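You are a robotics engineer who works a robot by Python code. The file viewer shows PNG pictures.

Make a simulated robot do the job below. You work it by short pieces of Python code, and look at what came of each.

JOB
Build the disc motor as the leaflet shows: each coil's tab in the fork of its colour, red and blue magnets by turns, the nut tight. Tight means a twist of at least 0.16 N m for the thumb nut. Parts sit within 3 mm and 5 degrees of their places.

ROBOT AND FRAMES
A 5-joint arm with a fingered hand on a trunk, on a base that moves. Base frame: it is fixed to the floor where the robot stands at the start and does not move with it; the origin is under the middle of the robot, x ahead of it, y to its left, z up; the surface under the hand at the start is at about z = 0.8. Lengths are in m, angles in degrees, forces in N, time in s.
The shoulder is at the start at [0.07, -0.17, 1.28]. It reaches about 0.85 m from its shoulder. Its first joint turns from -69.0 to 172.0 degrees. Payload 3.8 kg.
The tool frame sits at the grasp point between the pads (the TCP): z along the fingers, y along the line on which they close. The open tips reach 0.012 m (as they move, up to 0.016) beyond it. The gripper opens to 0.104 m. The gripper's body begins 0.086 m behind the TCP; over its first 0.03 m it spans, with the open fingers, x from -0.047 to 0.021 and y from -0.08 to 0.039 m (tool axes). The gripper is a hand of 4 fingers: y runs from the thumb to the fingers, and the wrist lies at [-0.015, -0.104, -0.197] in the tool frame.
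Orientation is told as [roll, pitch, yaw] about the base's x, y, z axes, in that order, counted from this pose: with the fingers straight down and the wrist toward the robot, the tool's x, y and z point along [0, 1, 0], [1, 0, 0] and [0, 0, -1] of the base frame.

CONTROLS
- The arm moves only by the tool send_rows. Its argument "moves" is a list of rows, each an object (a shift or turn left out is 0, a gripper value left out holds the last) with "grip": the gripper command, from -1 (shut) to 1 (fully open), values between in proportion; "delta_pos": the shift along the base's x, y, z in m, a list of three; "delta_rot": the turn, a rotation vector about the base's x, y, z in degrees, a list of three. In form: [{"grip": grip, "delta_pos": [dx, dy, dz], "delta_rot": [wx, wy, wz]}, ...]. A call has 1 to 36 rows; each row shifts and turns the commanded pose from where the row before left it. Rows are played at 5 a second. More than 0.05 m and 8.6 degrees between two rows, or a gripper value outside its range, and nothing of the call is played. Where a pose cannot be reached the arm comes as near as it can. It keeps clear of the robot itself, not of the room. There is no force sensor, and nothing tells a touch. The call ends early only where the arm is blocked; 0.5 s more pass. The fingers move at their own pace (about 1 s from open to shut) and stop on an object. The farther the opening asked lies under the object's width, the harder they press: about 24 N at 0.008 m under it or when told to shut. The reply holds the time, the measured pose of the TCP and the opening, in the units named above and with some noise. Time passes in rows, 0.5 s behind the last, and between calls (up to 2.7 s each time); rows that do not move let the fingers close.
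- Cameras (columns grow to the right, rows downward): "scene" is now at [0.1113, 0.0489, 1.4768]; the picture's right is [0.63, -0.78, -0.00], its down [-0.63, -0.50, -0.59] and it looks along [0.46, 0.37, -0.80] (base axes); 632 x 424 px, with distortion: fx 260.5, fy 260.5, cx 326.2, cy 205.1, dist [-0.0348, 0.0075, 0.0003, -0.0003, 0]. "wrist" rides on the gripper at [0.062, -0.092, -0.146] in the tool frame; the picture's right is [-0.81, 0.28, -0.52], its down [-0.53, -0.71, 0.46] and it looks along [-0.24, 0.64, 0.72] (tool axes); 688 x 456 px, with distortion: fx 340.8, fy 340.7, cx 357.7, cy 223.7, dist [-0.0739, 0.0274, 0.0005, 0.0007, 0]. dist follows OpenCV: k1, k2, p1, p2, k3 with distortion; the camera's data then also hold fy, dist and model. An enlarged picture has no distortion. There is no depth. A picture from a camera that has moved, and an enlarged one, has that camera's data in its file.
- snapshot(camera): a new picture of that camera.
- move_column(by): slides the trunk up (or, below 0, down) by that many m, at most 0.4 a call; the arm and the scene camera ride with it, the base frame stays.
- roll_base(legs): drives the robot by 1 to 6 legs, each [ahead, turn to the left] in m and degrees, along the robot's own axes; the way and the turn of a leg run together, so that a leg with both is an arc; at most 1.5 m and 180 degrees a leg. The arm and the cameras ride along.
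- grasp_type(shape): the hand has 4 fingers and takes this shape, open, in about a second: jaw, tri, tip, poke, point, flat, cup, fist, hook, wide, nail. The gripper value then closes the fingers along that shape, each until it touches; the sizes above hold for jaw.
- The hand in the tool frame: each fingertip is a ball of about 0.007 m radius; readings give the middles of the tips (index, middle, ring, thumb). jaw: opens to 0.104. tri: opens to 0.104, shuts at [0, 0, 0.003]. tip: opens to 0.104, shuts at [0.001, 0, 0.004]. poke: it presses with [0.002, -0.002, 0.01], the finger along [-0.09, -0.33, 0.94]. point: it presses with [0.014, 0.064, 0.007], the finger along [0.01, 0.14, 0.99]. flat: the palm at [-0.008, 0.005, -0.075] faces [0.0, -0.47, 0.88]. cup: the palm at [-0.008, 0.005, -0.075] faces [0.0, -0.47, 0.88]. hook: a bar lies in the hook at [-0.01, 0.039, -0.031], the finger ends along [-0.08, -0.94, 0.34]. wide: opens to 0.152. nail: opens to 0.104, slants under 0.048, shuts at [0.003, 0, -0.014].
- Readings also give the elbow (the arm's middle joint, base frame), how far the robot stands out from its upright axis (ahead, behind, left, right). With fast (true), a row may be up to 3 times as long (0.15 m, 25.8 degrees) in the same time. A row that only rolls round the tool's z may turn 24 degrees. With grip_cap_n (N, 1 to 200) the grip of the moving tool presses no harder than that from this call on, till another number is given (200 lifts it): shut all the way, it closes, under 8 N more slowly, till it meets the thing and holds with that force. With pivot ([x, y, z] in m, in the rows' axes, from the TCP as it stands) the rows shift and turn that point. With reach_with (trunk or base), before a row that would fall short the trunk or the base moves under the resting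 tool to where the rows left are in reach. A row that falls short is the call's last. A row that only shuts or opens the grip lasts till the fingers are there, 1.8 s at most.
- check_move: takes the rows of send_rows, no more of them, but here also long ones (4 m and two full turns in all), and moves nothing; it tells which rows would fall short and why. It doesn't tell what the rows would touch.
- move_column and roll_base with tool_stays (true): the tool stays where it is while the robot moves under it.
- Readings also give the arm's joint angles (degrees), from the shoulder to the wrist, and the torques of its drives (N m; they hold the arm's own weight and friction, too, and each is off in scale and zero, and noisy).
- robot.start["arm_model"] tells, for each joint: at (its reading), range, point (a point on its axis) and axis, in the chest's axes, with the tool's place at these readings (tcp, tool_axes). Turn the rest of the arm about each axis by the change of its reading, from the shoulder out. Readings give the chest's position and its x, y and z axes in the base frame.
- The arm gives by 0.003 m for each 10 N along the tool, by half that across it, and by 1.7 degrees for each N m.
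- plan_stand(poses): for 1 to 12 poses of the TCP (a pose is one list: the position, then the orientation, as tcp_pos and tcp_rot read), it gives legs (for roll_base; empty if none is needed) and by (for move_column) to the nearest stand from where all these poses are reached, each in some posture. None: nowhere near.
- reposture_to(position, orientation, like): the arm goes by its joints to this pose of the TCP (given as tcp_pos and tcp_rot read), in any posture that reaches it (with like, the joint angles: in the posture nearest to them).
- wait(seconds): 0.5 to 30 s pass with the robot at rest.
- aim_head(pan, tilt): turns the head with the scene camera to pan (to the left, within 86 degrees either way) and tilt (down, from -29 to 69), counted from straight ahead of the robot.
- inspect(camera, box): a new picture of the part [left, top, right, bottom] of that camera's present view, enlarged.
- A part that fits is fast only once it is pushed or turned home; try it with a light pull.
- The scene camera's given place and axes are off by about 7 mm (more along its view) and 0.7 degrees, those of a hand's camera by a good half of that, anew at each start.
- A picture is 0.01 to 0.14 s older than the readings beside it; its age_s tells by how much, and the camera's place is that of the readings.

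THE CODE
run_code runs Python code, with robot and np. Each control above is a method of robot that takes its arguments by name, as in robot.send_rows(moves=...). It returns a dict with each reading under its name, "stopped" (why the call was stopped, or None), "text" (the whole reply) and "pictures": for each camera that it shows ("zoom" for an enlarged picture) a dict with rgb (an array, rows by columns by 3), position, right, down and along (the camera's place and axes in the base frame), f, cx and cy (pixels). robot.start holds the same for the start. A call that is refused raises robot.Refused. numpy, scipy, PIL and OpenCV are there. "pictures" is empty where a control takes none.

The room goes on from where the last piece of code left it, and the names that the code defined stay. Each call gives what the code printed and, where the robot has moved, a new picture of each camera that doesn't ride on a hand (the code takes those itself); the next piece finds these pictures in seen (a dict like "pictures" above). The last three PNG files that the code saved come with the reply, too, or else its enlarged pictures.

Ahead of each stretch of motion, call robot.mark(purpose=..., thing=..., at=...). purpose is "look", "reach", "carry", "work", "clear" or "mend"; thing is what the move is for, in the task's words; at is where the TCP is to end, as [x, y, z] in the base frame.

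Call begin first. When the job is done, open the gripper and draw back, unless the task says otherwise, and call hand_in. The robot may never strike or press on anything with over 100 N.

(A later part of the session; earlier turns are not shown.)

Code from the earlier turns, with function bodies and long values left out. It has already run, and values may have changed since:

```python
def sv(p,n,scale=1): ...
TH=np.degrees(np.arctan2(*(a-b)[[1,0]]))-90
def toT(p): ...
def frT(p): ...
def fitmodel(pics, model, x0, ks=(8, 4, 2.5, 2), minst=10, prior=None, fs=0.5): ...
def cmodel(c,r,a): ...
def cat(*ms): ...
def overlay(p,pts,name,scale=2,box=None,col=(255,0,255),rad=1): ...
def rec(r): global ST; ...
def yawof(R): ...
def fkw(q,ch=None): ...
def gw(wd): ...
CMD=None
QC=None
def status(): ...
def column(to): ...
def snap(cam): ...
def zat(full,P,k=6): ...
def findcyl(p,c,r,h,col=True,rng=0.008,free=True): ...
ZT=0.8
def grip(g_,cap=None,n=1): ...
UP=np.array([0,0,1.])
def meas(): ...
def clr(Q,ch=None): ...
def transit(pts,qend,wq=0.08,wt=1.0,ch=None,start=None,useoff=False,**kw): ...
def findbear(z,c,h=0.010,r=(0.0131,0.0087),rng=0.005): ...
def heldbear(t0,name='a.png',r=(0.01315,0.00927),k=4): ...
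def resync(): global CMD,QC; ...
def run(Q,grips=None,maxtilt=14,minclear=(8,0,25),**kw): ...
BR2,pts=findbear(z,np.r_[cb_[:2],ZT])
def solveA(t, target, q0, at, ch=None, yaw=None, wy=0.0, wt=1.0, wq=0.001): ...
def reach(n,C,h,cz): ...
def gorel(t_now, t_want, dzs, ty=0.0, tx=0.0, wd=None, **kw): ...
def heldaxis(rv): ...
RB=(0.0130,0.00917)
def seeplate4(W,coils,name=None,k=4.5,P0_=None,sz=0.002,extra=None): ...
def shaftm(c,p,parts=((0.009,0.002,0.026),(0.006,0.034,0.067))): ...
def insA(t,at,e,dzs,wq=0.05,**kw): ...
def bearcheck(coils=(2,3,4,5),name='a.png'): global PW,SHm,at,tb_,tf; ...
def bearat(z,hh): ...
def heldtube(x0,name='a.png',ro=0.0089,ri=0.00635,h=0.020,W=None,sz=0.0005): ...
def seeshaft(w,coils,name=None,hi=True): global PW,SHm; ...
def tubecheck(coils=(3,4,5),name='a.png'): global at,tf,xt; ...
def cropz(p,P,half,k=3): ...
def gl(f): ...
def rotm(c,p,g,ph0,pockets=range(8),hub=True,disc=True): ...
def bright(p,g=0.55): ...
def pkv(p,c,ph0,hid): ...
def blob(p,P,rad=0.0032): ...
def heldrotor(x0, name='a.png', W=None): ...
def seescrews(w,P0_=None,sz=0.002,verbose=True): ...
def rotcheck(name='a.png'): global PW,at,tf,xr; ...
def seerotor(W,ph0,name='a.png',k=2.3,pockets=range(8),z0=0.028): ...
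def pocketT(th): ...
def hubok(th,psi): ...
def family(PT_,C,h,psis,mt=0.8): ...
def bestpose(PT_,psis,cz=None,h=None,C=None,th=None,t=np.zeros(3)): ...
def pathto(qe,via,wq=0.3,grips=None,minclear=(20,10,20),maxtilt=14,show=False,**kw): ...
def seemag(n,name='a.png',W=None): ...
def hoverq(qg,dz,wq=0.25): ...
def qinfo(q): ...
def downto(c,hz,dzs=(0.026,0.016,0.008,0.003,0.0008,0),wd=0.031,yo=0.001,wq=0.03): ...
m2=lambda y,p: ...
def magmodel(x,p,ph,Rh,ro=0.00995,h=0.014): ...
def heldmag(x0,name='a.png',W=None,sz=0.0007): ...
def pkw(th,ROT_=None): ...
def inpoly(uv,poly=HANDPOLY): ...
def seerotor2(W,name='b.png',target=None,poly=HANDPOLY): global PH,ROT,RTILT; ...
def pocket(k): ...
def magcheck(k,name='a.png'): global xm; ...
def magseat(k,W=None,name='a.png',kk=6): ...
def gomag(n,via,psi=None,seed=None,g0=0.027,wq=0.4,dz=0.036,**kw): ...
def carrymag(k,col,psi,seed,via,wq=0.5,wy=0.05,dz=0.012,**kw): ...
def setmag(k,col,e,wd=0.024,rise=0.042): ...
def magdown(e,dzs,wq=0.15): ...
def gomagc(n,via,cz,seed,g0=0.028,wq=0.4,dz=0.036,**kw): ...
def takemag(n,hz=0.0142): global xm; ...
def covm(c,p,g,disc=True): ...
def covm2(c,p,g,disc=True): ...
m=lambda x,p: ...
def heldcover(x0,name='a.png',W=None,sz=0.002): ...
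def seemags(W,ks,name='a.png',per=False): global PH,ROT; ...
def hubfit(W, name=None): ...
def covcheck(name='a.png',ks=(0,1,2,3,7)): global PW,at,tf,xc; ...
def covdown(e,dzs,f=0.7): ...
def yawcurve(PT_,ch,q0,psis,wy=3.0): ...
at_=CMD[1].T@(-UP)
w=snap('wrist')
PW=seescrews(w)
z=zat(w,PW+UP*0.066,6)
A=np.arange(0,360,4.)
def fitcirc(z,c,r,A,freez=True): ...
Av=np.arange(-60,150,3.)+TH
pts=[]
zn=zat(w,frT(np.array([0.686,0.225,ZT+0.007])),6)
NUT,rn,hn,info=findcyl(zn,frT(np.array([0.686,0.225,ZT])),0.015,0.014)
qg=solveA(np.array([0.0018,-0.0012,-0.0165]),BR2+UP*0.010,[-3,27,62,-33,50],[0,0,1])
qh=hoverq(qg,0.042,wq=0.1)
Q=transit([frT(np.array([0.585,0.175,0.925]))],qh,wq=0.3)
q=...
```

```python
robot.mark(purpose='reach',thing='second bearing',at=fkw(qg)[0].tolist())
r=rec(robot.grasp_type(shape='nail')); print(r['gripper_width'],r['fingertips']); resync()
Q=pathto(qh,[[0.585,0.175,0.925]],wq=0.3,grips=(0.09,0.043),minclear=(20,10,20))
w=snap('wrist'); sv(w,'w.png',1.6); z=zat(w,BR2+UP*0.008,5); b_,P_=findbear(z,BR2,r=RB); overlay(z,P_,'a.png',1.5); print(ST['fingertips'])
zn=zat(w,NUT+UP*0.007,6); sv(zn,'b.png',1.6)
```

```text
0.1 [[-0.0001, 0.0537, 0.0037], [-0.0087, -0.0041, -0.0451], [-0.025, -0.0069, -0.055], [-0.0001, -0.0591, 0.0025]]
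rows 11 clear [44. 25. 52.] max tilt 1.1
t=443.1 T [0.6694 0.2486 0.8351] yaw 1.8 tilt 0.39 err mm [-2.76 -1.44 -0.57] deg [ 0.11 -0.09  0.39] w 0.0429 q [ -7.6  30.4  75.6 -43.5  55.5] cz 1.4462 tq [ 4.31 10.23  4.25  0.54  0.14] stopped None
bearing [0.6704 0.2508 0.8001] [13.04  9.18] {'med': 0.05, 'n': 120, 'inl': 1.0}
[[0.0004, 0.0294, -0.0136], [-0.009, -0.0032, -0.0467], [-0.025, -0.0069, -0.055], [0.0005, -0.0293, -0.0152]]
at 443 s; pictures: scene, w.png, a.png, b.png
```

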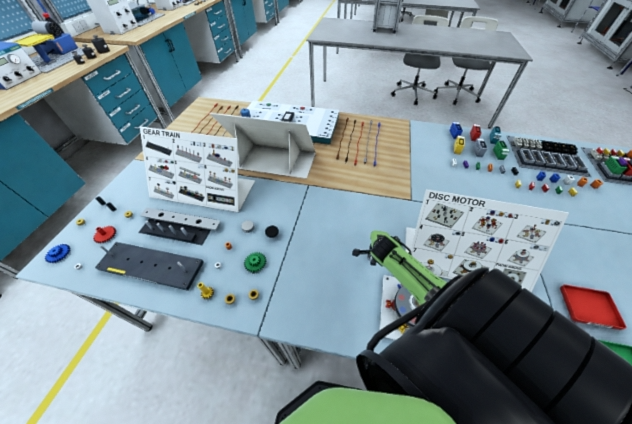

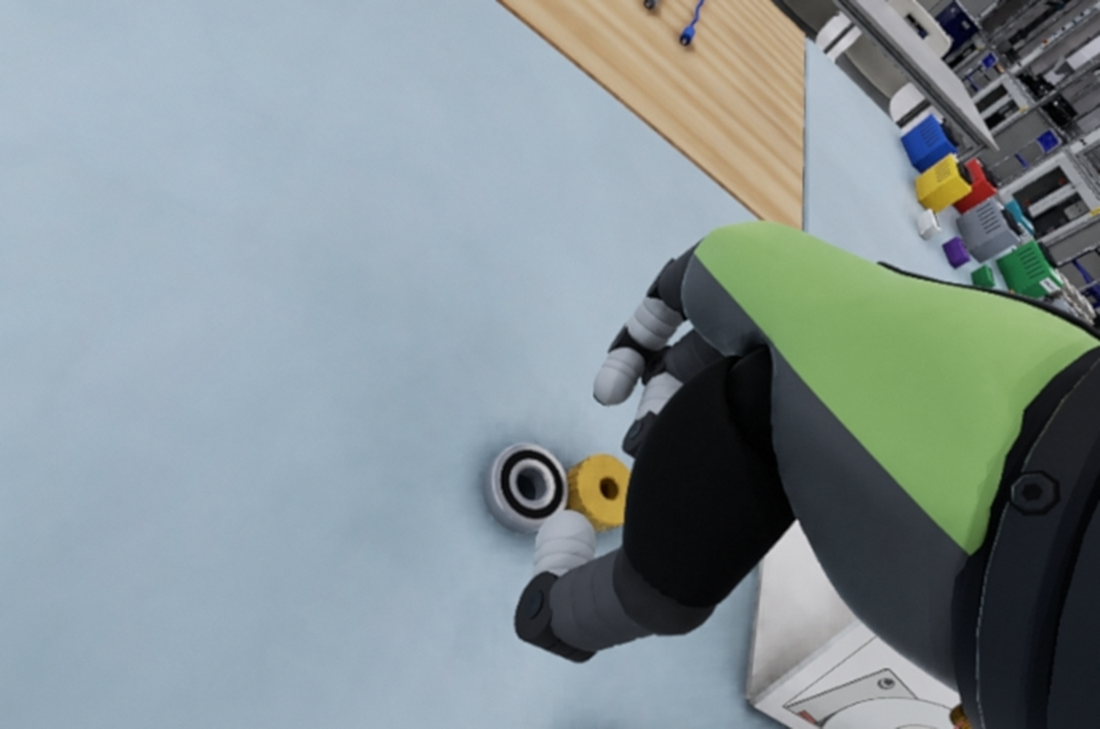

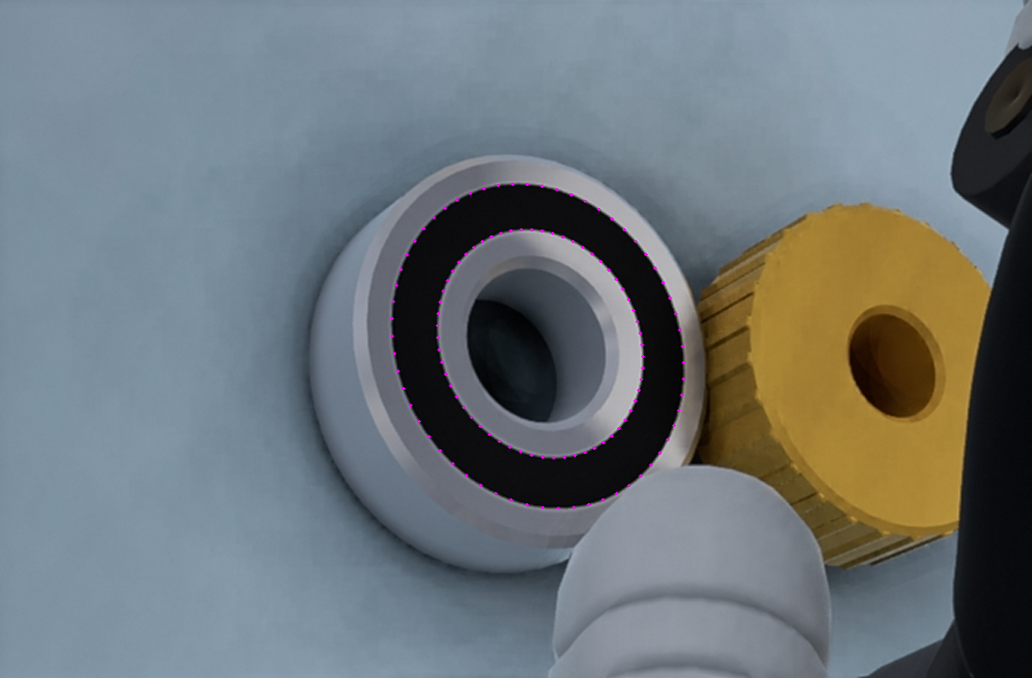

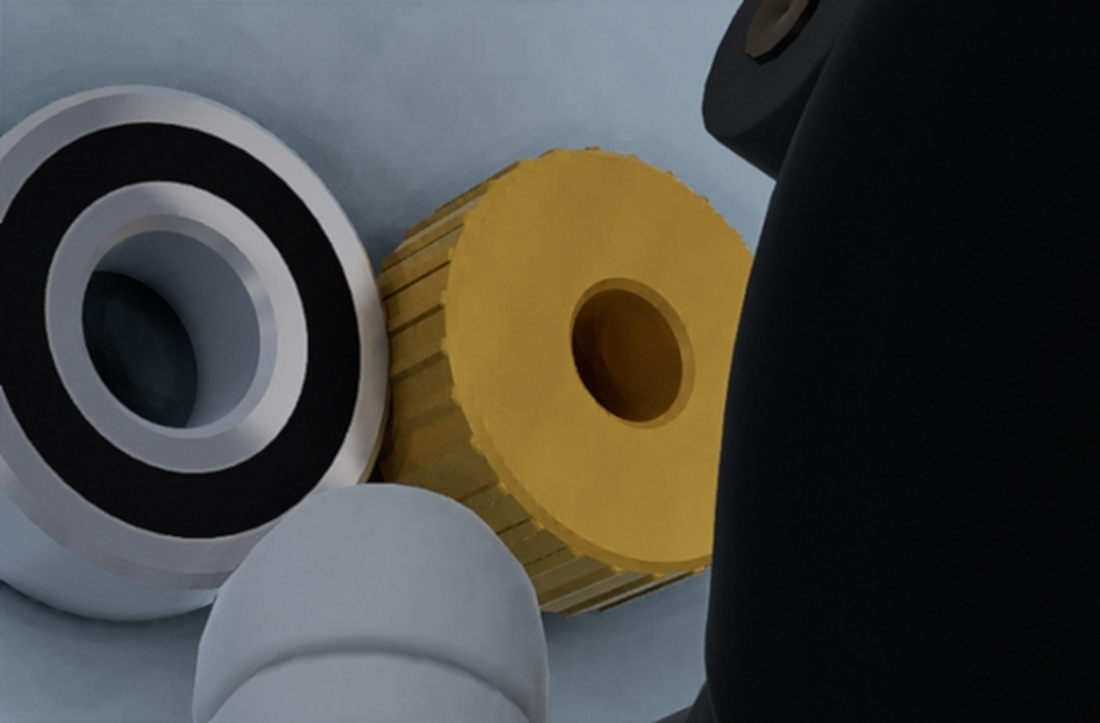

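```python
ph,Rh=meas(); tb_,rv=heldbear(Rh.T@(b_+UP*0.01-ph),None,r=RB); print(RB,(Rh.T@(b_+UP*0.01-ph)*1e3).round(2))
tb_=(tb_+Rh.T@(b_+UP*0.01-ph))/2
gorel(tb_,[0.0015,-0.0012,-0.0167],(0.028,0.016,0.008,0.003,0.0008,0),minclear=(10,5,-10))
tb_,rv=heldbear(np.array([0.0015,-0.0012,-0.0167]),'a.png',r=RB); print(ST['fingertips'])
```

```text
bearing top in tool [ 2.32  0.74 24.72] tilt [ 0.  -0.1] {'med': 0.05, 'n': 120, 'inl': 1.0}
(0.013, 0.00917) [ 2.18  0.92 25.08]
t=444.6 T [0.6735 0.2504 0.7945] yaw 4.9 tilt 0.07 err mm [-0.78 -0.52  0.38] deg [ 0.06 -0.04  0.25] w 0.0425 q [ -2.9  27.4  62.1 -32.7  49.6] cz 1.4462 tq [4.97 9.94 4.32 0.34 0.07] stopped None
bearing top in tool [  1.77  -1.77 -16.47] tilt [-0.1  0. ] {'med': 0.07, 'n': 117, 'inl': 0.99}
[[0.0006, 0.0286, -0.0133], [-0.009, -0.0032, -0.0467], [-0.025, -0.0069, -0.055], [0.0005, -0.0293, -0.0152]]
at 445 s; pictures: scene, a.png
```

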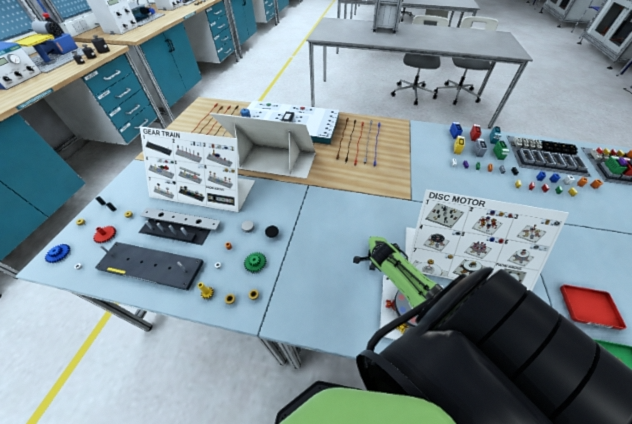

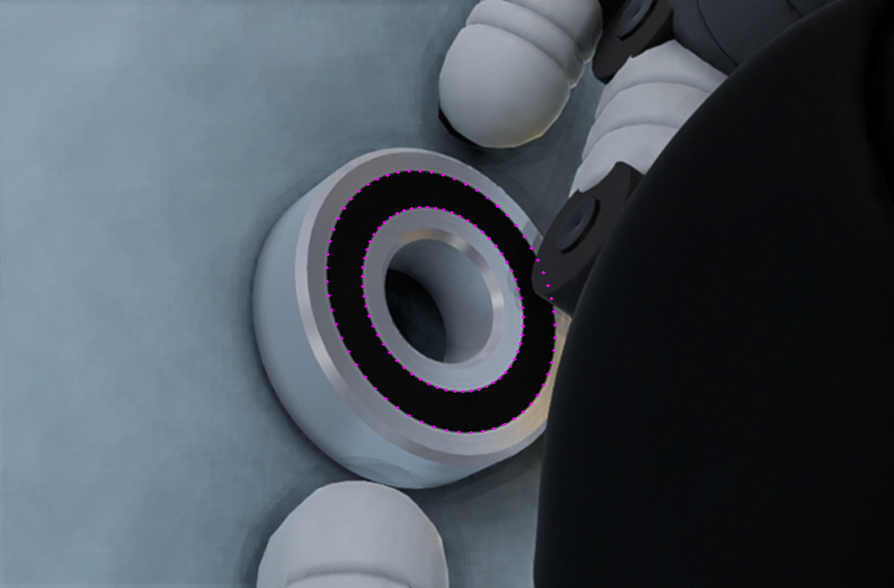

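```python
grip(-1,cap=5)
tb_,rv=heldbear(tb_,'a.png',r=RB)
```

```text
t=445.9 T [0.6736 0.25   0.7943] yaw 4.8 tilt 0.03 err mm [-0.69 -0.92  0.15] deg [ 0.03 -0.    0.19] w 0.0274 q [ -2.9  27.4  62.  -32.7  49.7] cz 1.4462 tq [5.78 9.23 4.56 0.56 0.05] stopped None
tips [[0.0015, 0.02, -0.0148], [-0.0092, -0.0029, -0.0515], [0.0023, -0.023, -0.0157]]
bearing top in tool [  2.4   -2.05 -16.87] tilt [-0.1 -0.2] {'med': 0.08, 'n': 120, 'inl': 0.95}
at 446 s; pictures: scene, a.png
```

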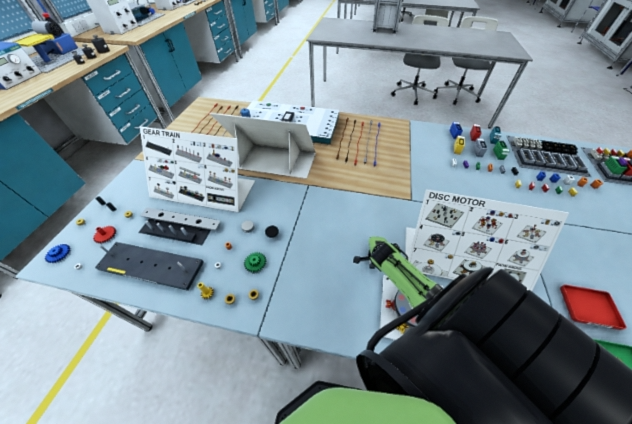

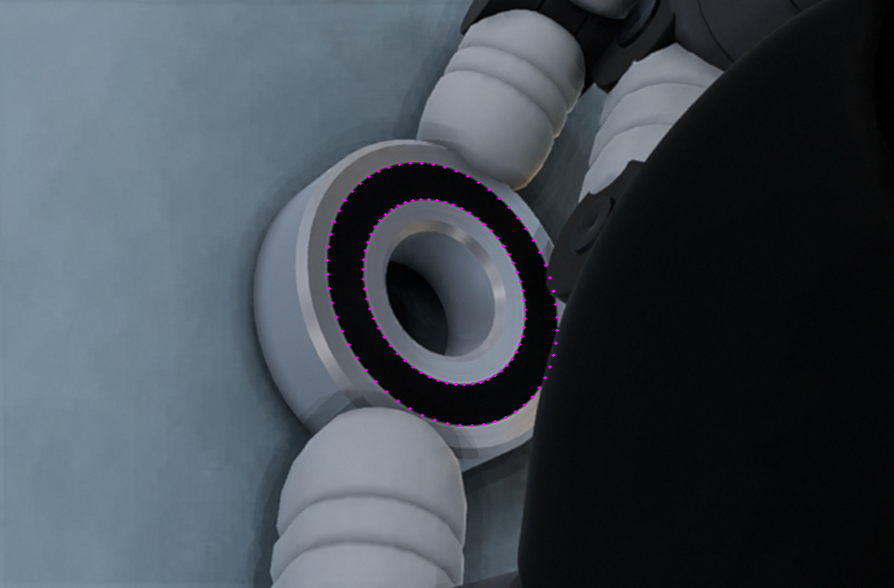

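```python
robot.mark(purpose='carry',thing='second bearing',at=(PW+UP*0.057).tolist())
Q=[];q=QC
for dz in (0.004,0.011,0.019,0.027,0.033):
    q=solveA(np.zeros(3),CMD[0]+UP*dz,q,[0,0,1],wq=0.02); Q.append(q)
run(Q,minclear=(10,5,-10))
tb_,rv=heldbear(tb_,'a.png',r=RB); print(ST['fingertips'],ST['gripper_width'])
```

```text
t=447.3 T [0.6726 0.2489 0.828 ] yaw 1.6 tilt 0.21 err mm [-1.69 -2.07  0.81] deg [ 0.15 -0.15  0.22] w 0.0258 q [ -6.3  29.8  72.7 -41.9  54.9] cz 1.4462 tq [4.93 9.69 4.46 0.46 0.1 ] stopped None
bearing top in tool [  2.49  -1.55 -16.17] tilt [0.  0.7] {'med': 0.07, 'n': 120, 'inl': 1.0}
[[0.002, 0.02, -0.0127], [-0.0096, -0.0027, -0.0566], [-0.0257, -0.0054, -0.0647], [0.0015, -0.0215, -0.0151]] 0.0258
at 447 s; pictures: scene, a.png
```

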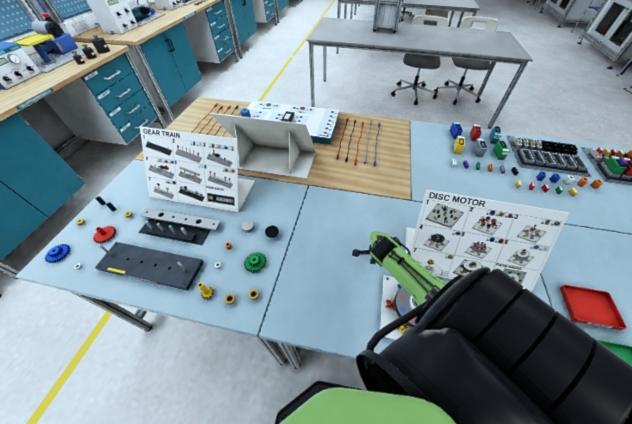

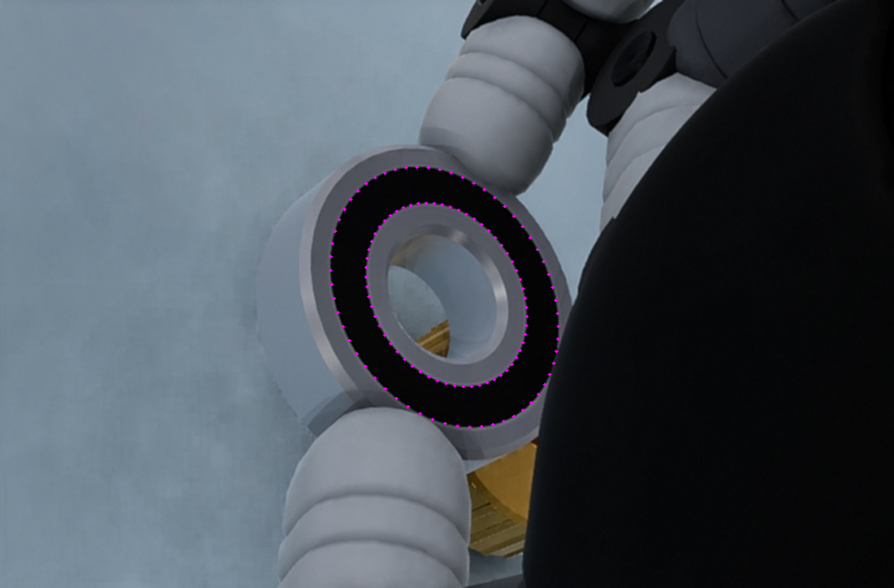

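```python
at=heldaxis(rv); tf=tb_+at*0.010
qe=solveA(tf,PW+UP*0.096,[-38,40,113,-90,123],at); print(qinfo(qe))
Q=transit([frT(np.array(v)) for v in [[0.615,0.198,0.893],[0.545,0.137,0.913]]],qe,wq=0.3,**{})
for q in Q: print(qinfo(q),clr([q]))
```

```text
[-36.1  38.  111.7 -93.3 125.9] [0.504 0.1   0.905] yaw -61 tilt 0.8
[ -7.   30.1  74.2 -43.3  56.1] [0.671 0.248 0.831] yaw 1 tilt 0.1 [ 71. 138.  47.]
[-10.   31.5  79.  -46.6  59.7] [0.662 0.24  0.841] yaw -1 tilt 0.4 [ 68. 135.  57.]
[-14.5  33.7  86.3 -52.2  66.2] [0.647 0.226 0.858] yaw -5 tilt 0.9 [ 51. 127.  74.]
[-19.3  36.4  93.9 -59.3  74.6] [0.628 0.21  0.877] yaw -11 tilt 1.4 [ 40. 114.  94.]
[-23.5  38.5 100.2 -66.8  84. ] [0.608 0.192 0.892] yaw -18 tilt 1.9 [ 47. 102. 109.]
[-26.8  39.6 104.9 -74.6  94.2] [0.586 0.172 0.901] yaw -28 tilt 2.2 [ 64.  86. 119.]
[-29.6  39.8 108.3 -82.1 104.4] [0.563 0.152 0.907] yaw -39 tilt 1.9 [ 83.  63. 125.]
[-32.4  39.5 110.7 -87.8 113.5] [0.54  0.132 0.91 ] yaw -48 tilt 1.0 [105.  34. 127.]
[-34.7  39.  111.7 -90.9 120.4] [0.52  0.114 0.908] yaw -55 tilt 0.2 [124.  17. 124.]
[-36.2  38.5 111.9 -92.1 124.2] [0.508 0.103 0.905] yaw -59 tilt 0.4 [134.  16. 121.]
[-36.1  38.  111.7 -93.3 125.9] [0.504 0.1   0.905] yaw -61 tilt 0.8 [138.  14. 120.]
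at 447 s; pictures: none, as the robot has not moved
```

```python
Q=pathto(qe,[[0.615,0.198,0.895],[0.545,0.137,0.915]],wq=0.2,minclear=(20,8,20),step=0.028,acc=0.009)
def bearcheck(name='a.png'):
    global tb_,rv,at,tf,PW
    tb_,rv=heldbear(tb_,name,r=RB); w=snap('wrist'); PW=seescrews(w); ph,Rh=meas(); at=heldaxis(rv); tf=tb_+at*0.010; e=ph+Rh@tf-PW
    print('foot - plate',(toT(e)*1e3).round(2)); sv(w,'w.png',1.5); return e
e=bearcheck()
```

```text
rows 12 clear [43. 14. 47.] max tilt 2.1
t=450.5 T [0.5036 0.0974 0.9049] yaw -60.8 tilt 0.81 err mm [-0.5  -2.57  0.32] deg [-0.04  0.06  0.3 ] w 0.0258 q [-36.4  38.3 111.9 -93.1 125.8] cz 1.4462 tq [-0.63  7.48  3.77 -0.39  0.02] stopped None
bearing top in tool [  2.47  -1.51 -16.1 ] tilt [0. 0.] {'med': 0.06, 'n': 120, 'inl': 1.0}
screws [(np.int64(1), np.int64(1)), (np.int64(1), np.int64(-1))] [0.5052 0.102  0.8141] [ 0.06  0.15 -0.1  -0.23]
foot - plate [-0.31 -1.89 96.88]
at 450 s; pictures: scene, a.png, w.png
```

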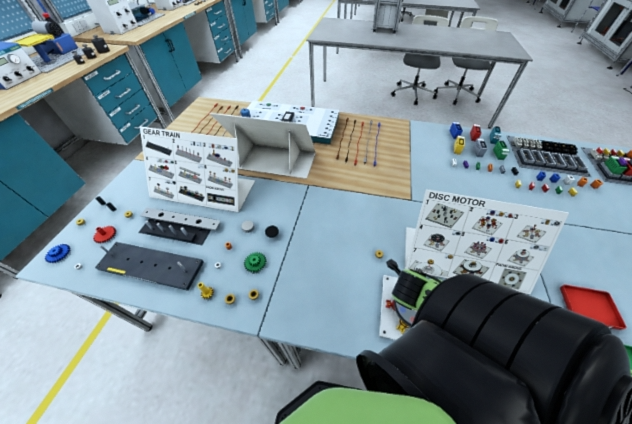

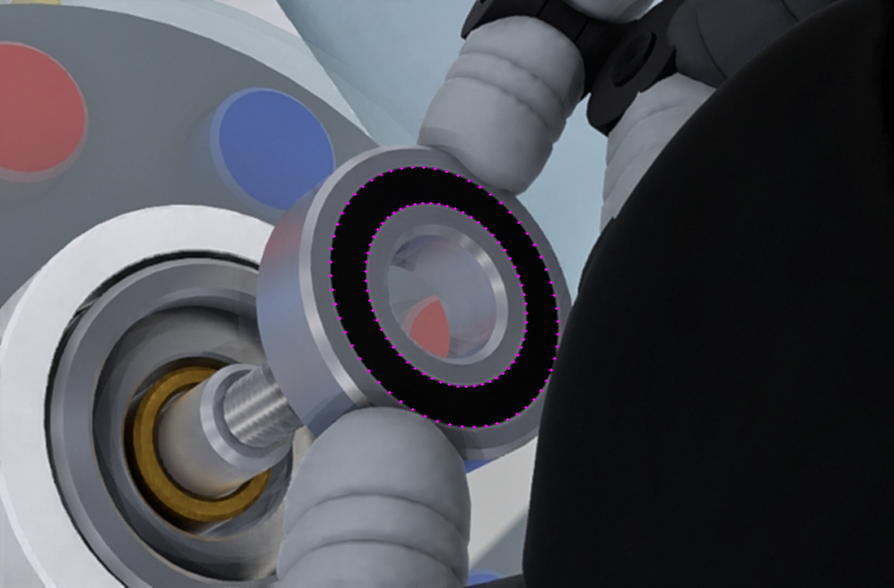

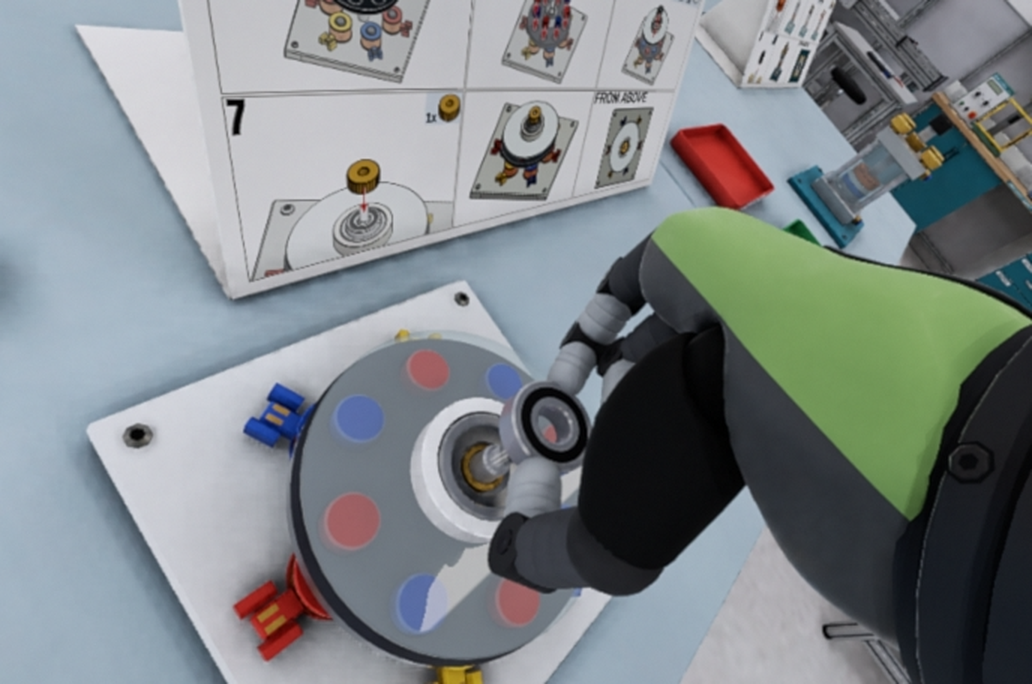

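```python
def ringfit(w,name=None):
    z=zat(w,PW+UP*0.064,4); d=w['position']-PW; a0=np.degrees(np.arctan2(d[1],d[0])); A=a0+np.arange(-150,20,3.)
    m=lambda x,p: cat(cmodel([x[0],x[1],PW[2]+0.0638],0.02121,A),cmodel([x[0],x[1],PW[2]+0.0635],0.02712,a0+np.arange(-150,-80,3.)))
    x,info=fitmodel(z,m,PW[:2],ks=(8,4,2)); print('ring - plate',(toT(np.r_[x-PW[:2],0])*1e3).round(2),info)
    if name: overlay(z,m(x,z)[0],name,1.3)
    return x
ringfit(snap('wrist'),'b.png')
Q=insA(tf,at,e,(0.093,0.089,0.083,0.077,0.074)); run(Q,minclear=(20,-30,20)); e=bearcheck()
```

```text
ring - plate [0.25 0.51 0.  ] {'med': 0.18, 'n': 73, 'inl': 1.0}
   0.093 [-34.7  37.  110.6 -94.3 126.3] yaw -63.1 axis 0.02
   0.089 [-33.9  36.3 109.5 -94.6 126.8] yaw -64.6 axis 0.01
   0.083 [-32.7  35.3 107.8 -94.9 127.6] yaw -66.7 axis 0.02
   0.077 [-31.5  34.4 106.1 -95.2 128.3] yaw -68.7 axis 0.02
   0.074 [-31.   33.9 105.3 -95.3 128.7] yaw -69.7 axis 0.01
t=451.7 T [0.5028 0.1013 0.8811] yaw -69.3 tilt 0.59 err mm [-1.27 -0.53 -0.59] deg [0.21 0.09 0.45] w 0.0258 q [-31.3  34.  105.4 -94.9 128.5] cz 1.4462 tq [-0.41  8.33  4.31 -0.44  0.11] stopped None
bearing top in tool [  2.48  -1.52 -16.12] tilt [0.2 0.1] {'med': 0.07, 'n': 120, 'inl': 1.0}
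screws [(np.int64(1), np.int64(1)), (np.int64(1), np.int64(-1))] [0.5052 0.1041 0.8131] [ 0.06  0.11 -0.1  -0.18]
foot - plate [-0.73 -0.25 74.09]
at 452 s; pictures: scene, b.png, a.png, w.png
```

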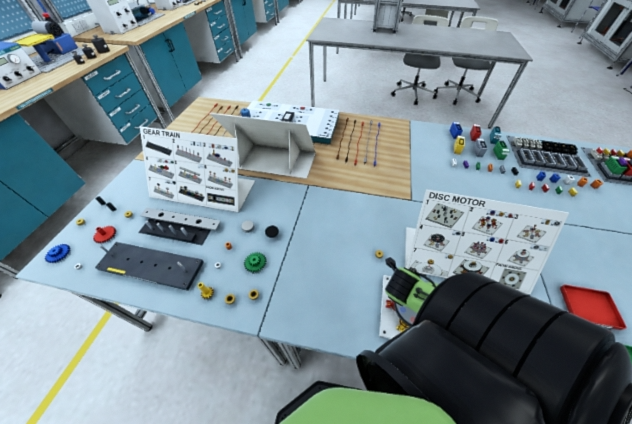

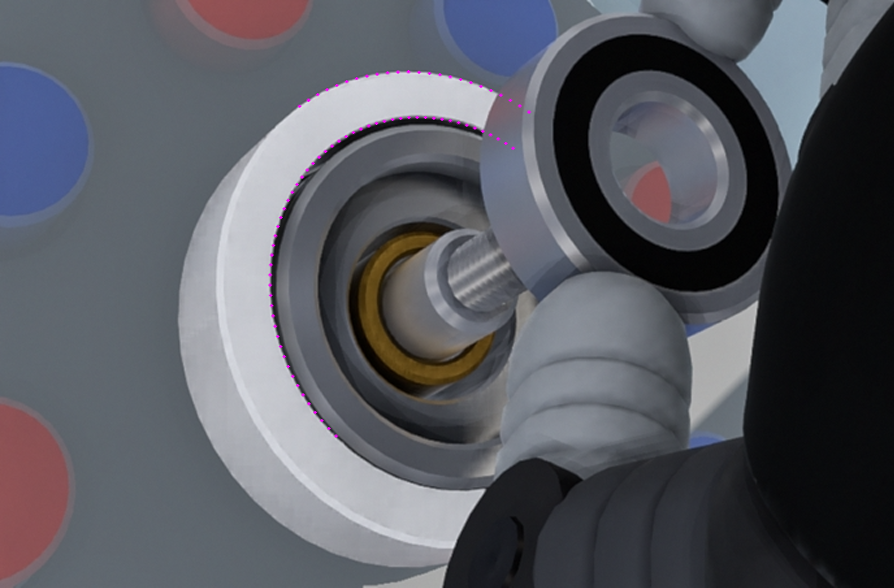

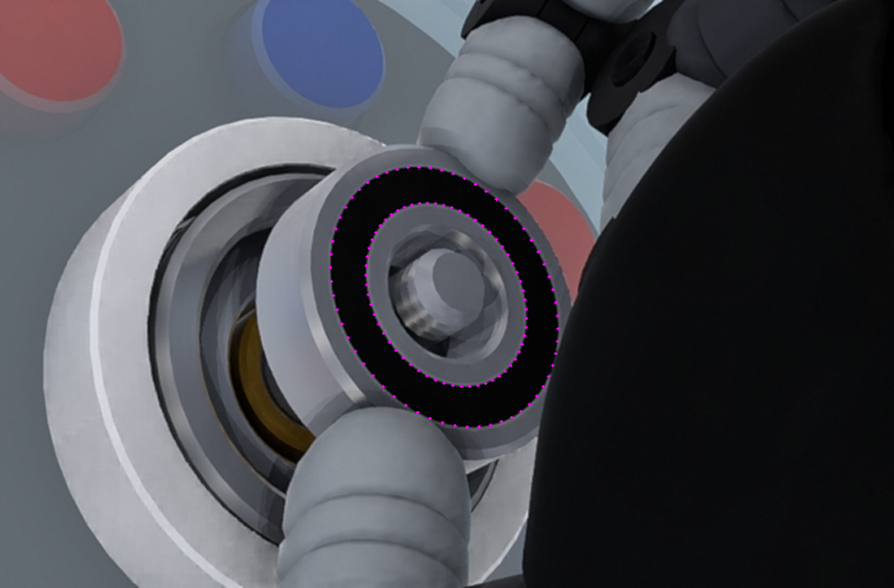

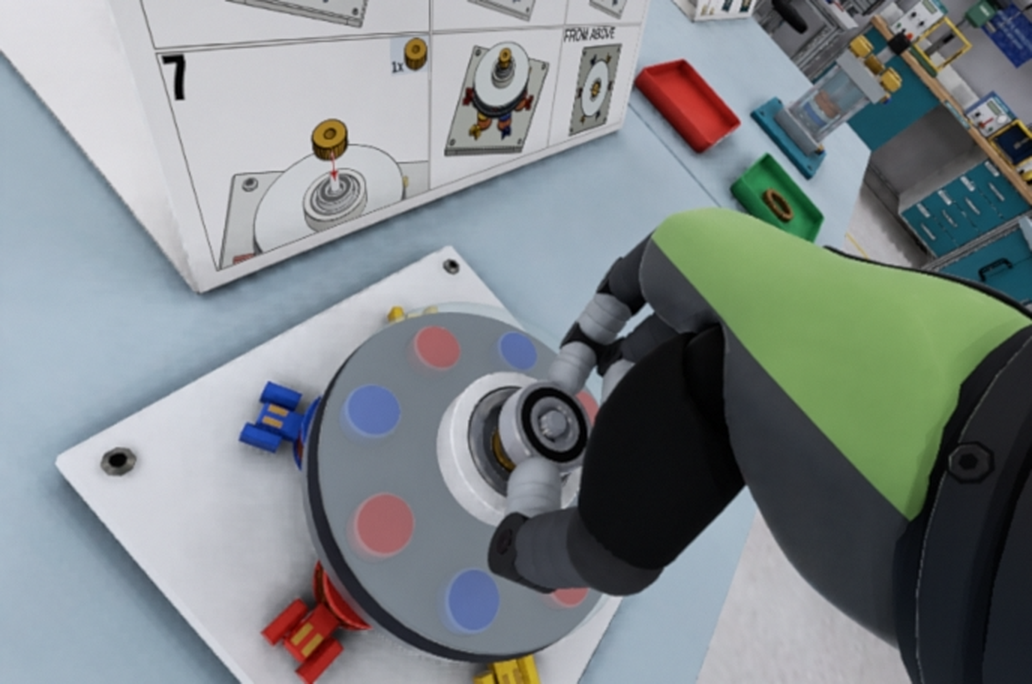

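```python
e2=e+frT(np.array([-0.0001,-0.0002,0]))
Q=insA(tf,at,e2,(0.0715,0.069,0.0665,0.0645,0.0638)); run(Q,minclear=(20,-30,20)); e=bearcheck(); print(ST['fingertips'])
```

```text
0.0715 [-30.3  33.6 104.4 -95.4 128.9] yaw -70.5 axis 0.01
   0.069 [-29.9  33.2 103.7 -95.4 129.2] yaw -71.3 axis 0.01
   0.0665 [-29.4  32.9 103.  -95.4 129.6] yaw -72.0 axis 0.01
   0.0645 [-29.1  32.6 102.4 -95.4 129.8] yaw -72.6 axis 0.00
   0.0638 [-29.   32.6 102.2 -95.4 129.9] yaw -72.9 axis 0.00
t=453.0 T [0.5021 0.1004 0.873 ] yaw -72.6 tilt 0.82 err mm [-2.64 -1.97  1.58] deg [-0.02  0.28  0.27] w 0.0262 q [-29.1  32.6 102.4 -95.5 129.6] cz 1.4462 tq [ 0.02  6.75  4.42 -0.11 -0.01] stopped None
bearing top in tool [  2.57  -1.76 -16.45] tilt [-0.9 -1. ] {'med': 0.07, 'n': 112, 'inl': 0.96}
screws [(np.int64(1), np.int64(1)), (np.int64(1), np.int64(-1))] [0.5041 0.1024 0.8148] [-0.01 -0.02  0.01  0.04]
foot - plate [ 0.09  0.55 64.54]
[[0.0031, 0.0201, -0.0145], [-0.0096, -0.0027, -0.0566], [-0.0246, -0.0041, -0.0638], [0.0015, -0.0215, -0.0151]]
at 453 s; pictures: scene, a.png, w.png
```

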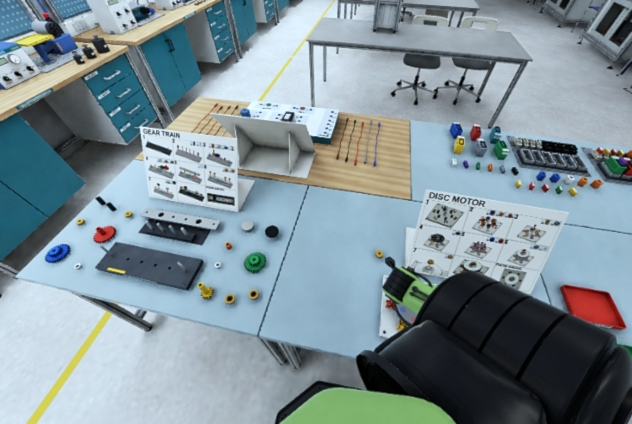

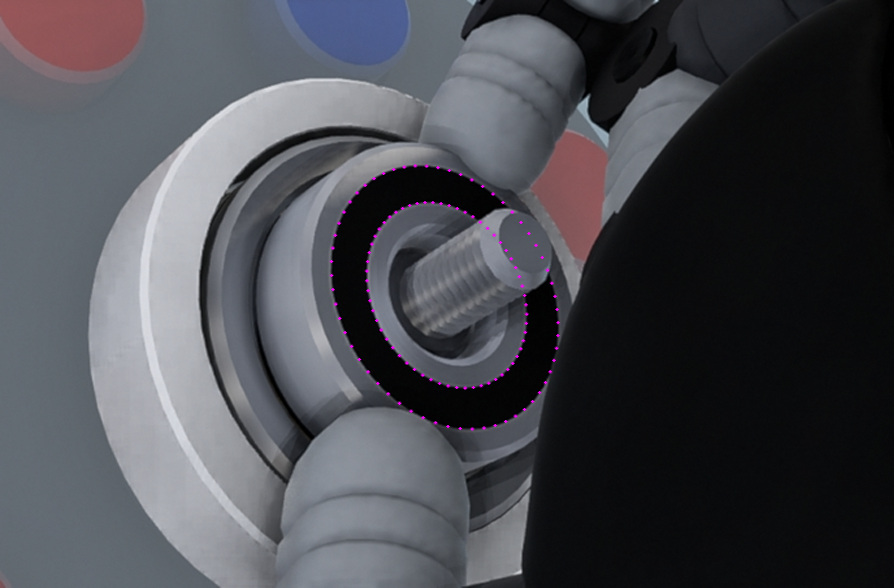

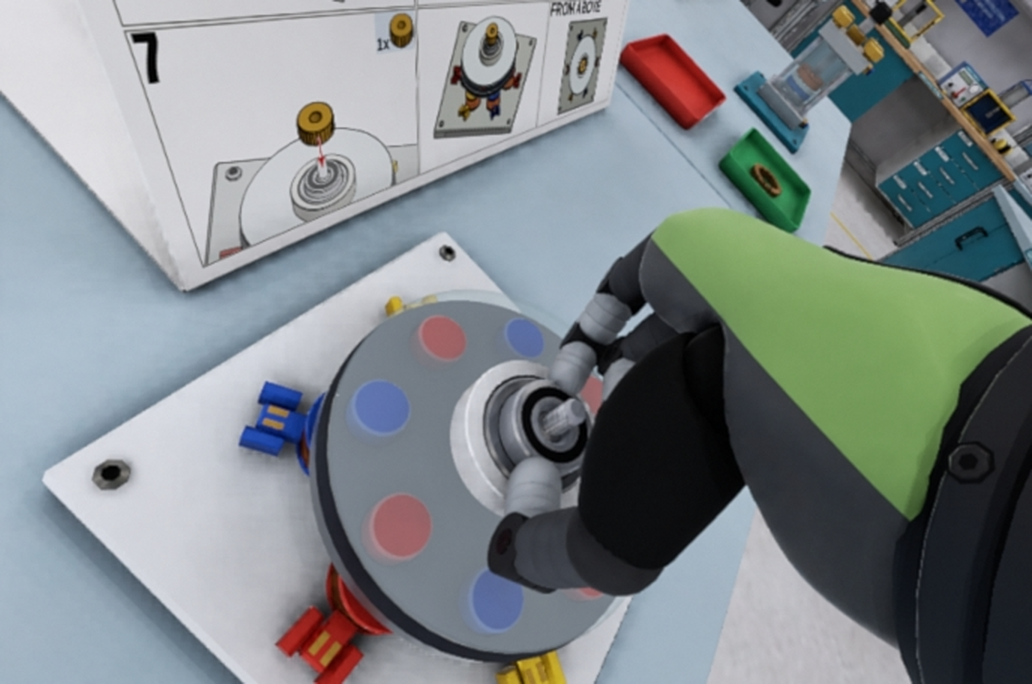

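```python
grip(gw(0.042))
tb2,rv2=heldbear(tb_+np.array([0,0,0.006]),'a.png',r=RB); w=snap('wrist'); PW=seescrews(w); ph,Rh=meas(); print('top - plate',(toT(ph+Rh@tb2-PW)*1e3).round(2)); sv(zat(w,PW+UP*0.068,6),'b.png',1.6)
```

```text
t=454.5 T [0.502  0.1009 0.8729] yaw -72.5 tilt 0.78 err mm [-2.75 -1.5   1.52] deg [0.02 0.3  0.31] w 0.0424 q [-29.1  32.6 102.5 -95.5 129.6] cz 1.4462 tq [-0.43  8.41  3.89 -0.32  0.08] stopped None
tips [[0.0009, 0.0278, -0.0142], [-0.0086, -0.0033, -0.0469], [0.0004, -0.0292, -0.0155]]
bearing top in tool [  2.12  -1.24 -14.42] tilt [-3.1 -4.7] {'med': 0.07, 'n': 109, 'inl': 0.97}
screws [(np.int64(1), np.int64(1)), (np.int64(1), np.int64(-1))] [0.5042 0.1022 0.815 ] [-0.   -0.01  0.01  0.02]
top - plate [-0.55  0.67 72.33]
at 455 s; pictures: scene, a.png, b.png
```

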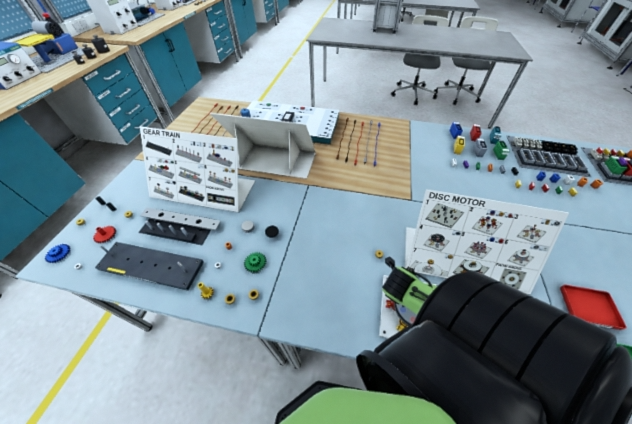

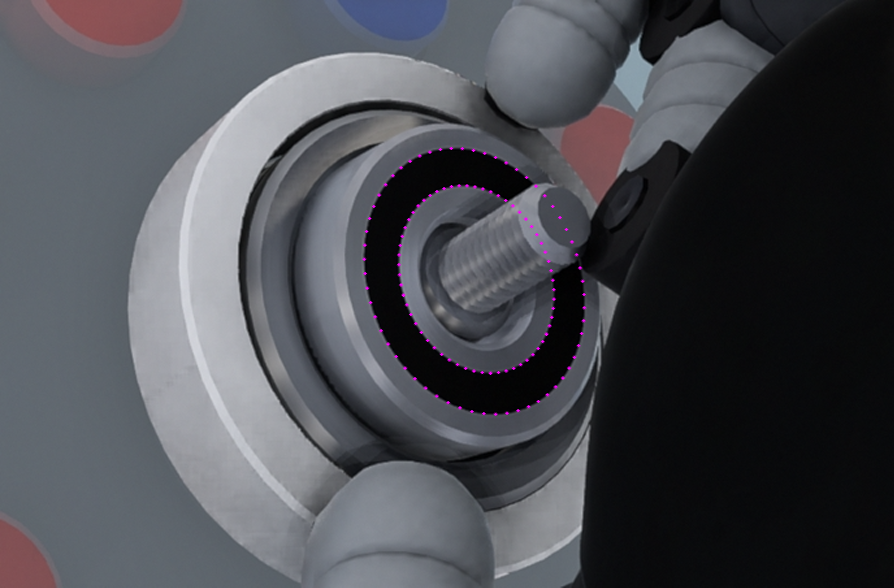

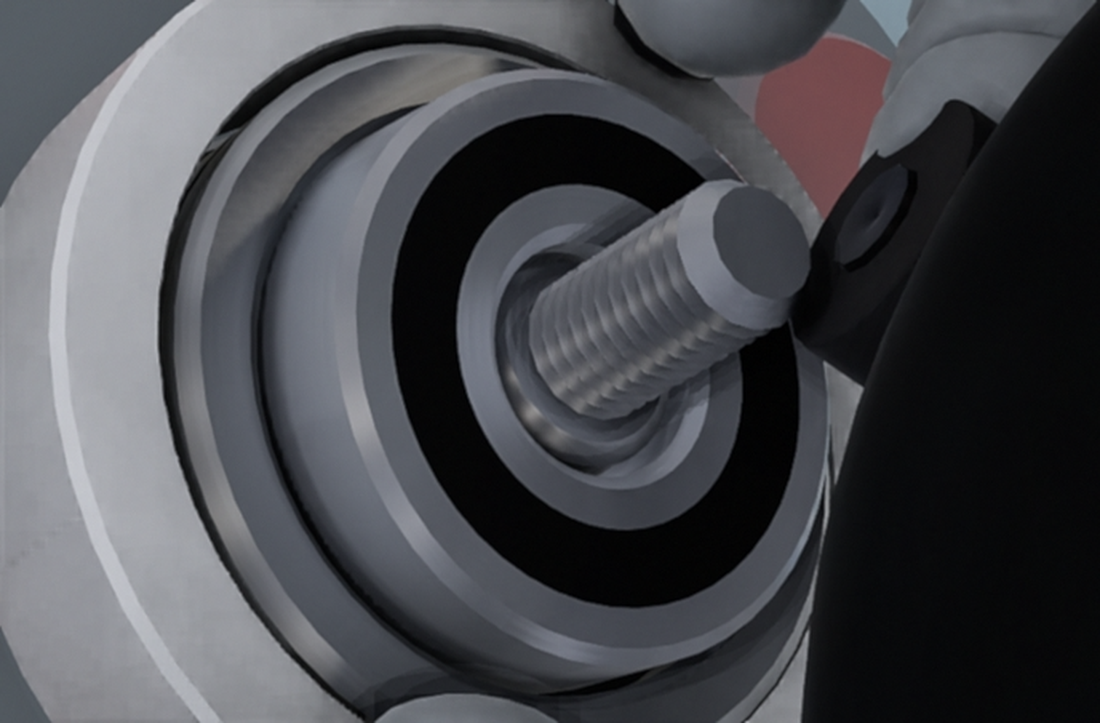

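```python
robot.mark(purpose='work',thing='second bearing',at=(meas()[0]+UP*0.003).tolist())
ph,Rh=meas(); tp=np.array([0.002,-0.001,-0.007]); e=ph+Rh@tp-PW; print((toT(e)*1e3).round(2))
P_aim0=CMD[0].copy(); Q=[];q=QC
for dz in (0.004,0.009,0.0135):
    q=solveA(np.zeros(3),P_aim0+UP*dz,q,[0,0,1],wq=0.05); Q.append(q)
run(Q,minclear=(20,-30,20))
tb2,rv2=heldbear(tb2+np.array([0,0,0.012]),'a.png',r=RB); w=snap('wrist'); PW=seescrews(w); ph,Rh=meas(); print('top - plate',(toT(ph+Rh@tb2-PW)*1e3).round(2)); sv(zat(w,PW+UP*0.068,6),'b.png',1.6)
```

```text
[-0.6   0.31 64.92]
t=455.5 T [0.505  0.1006 0.8857] yaw -65.2 tilt 0.11 err mm [ 0.25 -1.7   0.79] deg [-0.07  0.1   0.16] w 0.0424 q [-32.9  35.2 107.1 -93.  126.3] cz 1.4462 tq [-0.97  8.01  4.12 -0.27  0.03] stopped None
bearing top in tool [ 1.69 -1.55 -0.77] tilt [-3.1 -4.9] {'med': 0.05, 'n': 112, 'inl': 0.93}
screws [(np.int64(1), np.int64(1)), (np.int64(1), np.int64(-1))] [0.5066 0.1022 0.8142] [-0.05 -0.11  0.08  0.17]
top - plate [-0.69  0.53 72.19]
at 456 s; pictures: scene, a.png, b.png
```

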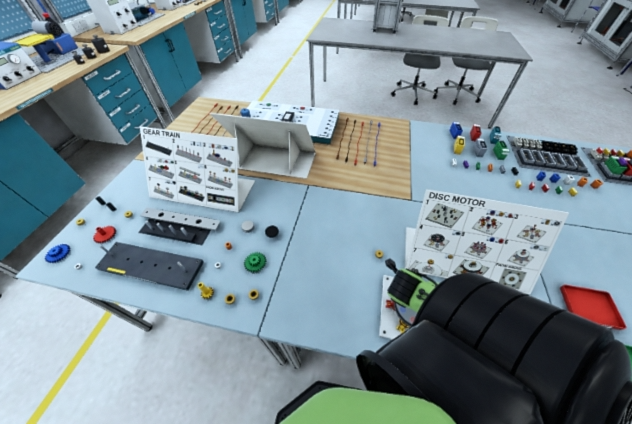

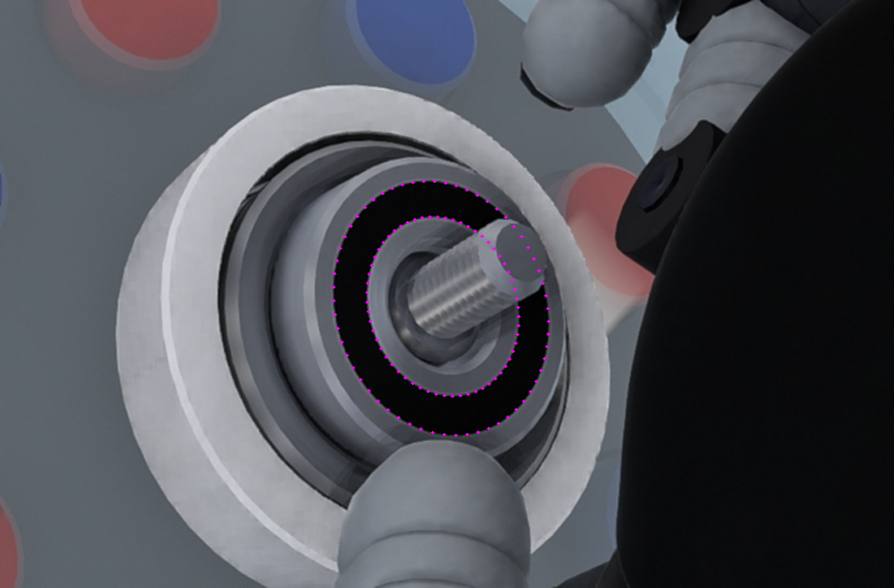

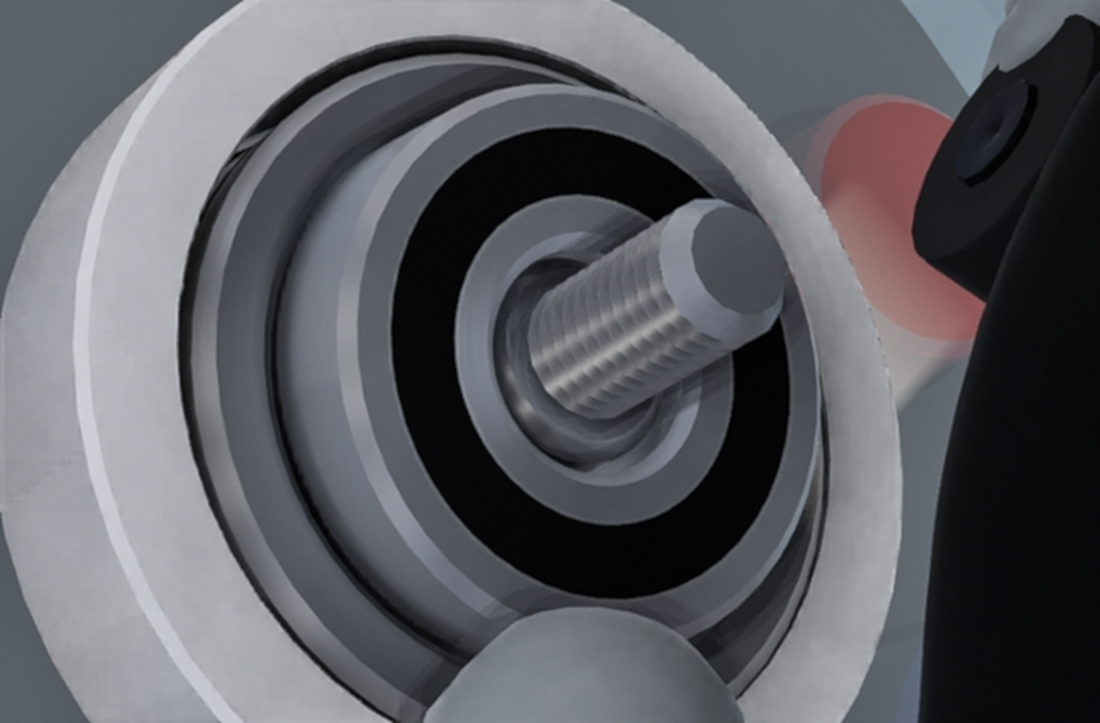

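```python
ph,Rh=meas(); ax=Rh.T@(PW+UP*0.068-ph); print((ax*1e3).round(2))
X=CMD[0]+Rh@ax   # seated top centre, in the commanded frame
tpress=np.array([-0.0003,-0.001,-0.007]); Q=[];q=QC
dzs=(0.0104,0.0098,0.008,0.0055,0.003,0.0008,-0.001,-0.002)
for dz in dzs:
    q=solveA(tpress,X+UP*dz,q,[0,0,1],wq=0.05); Q.append(q)
print(qinfo(Q[0]),qinfo(Q[-1]))
run(Q,[gw(0.022)]+[gw(0.0115)]*(len(Q)-1),minclear=(20,-30,20)); print(ST['fingertips'])
w=snap('wrist'); PW=seescrews(w); ph,Rh=meas(); print('axis at 68 in tool',(Rh.T@(PW+UP*0.068-ph)*1e3).round(2)); sv(zat(w,PW+UP*0.068,6),'b.png',1.6)
tb2,rv2=heldbear(Rh.T@(PW+UP*0.068-ph),'a.png',r=RB); print('top - plate',(toT(ph+Rh@tb2-PW)*1e3).round(2))
```

```text
[ 2.11 -0.79  3.42]
[-32.6  35.2 106.7 -92.6 126.2] [0.507 0.103 0.885] yaw -65 tilt 0.0 [-30.3  33.4 103.2 -92.9 127.8] [0.507 0.103 0.872] yaw -69 tilt 0.0
t=457.6 T [0.5058 0.103  0.8764] yaw -68.9 tilt 0.07 err mm [-0.01  1.61  2.93] deg [-0.07  0.04  0.25] w 0.0106 q [-30.4  33.6 103.7 -93.3 127.7] cz 1.447 tq [-0.41  6.    3.13  0.3  -0.05] stopped None
[[0.0046, 0.0101, -0.0162], [-0.0095, -0.0035, -0.0504], [-0.0249, -0.0076, -0.0595], [0.0026, -0.012, -0.0163]]
screws [(np.int64(1), np.int64(1)), (np.int64(1), np.int64(-1))] [0.5051 0.104  0.8154] [-0.02 -0.04  0.02  0.06]
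axis at 68 in tool [-0.29 -1.18 -6.94]
bearing top in tool [  1.68  -4.42 -12.63] tilt [ 1.5 -2.3] {'med': 0.51, 'n': 69, 'inl': 0.68}
top - plate [ 0.66  3.73 73.68]
at 458 s; pictures: scene, b.png, a.png
```

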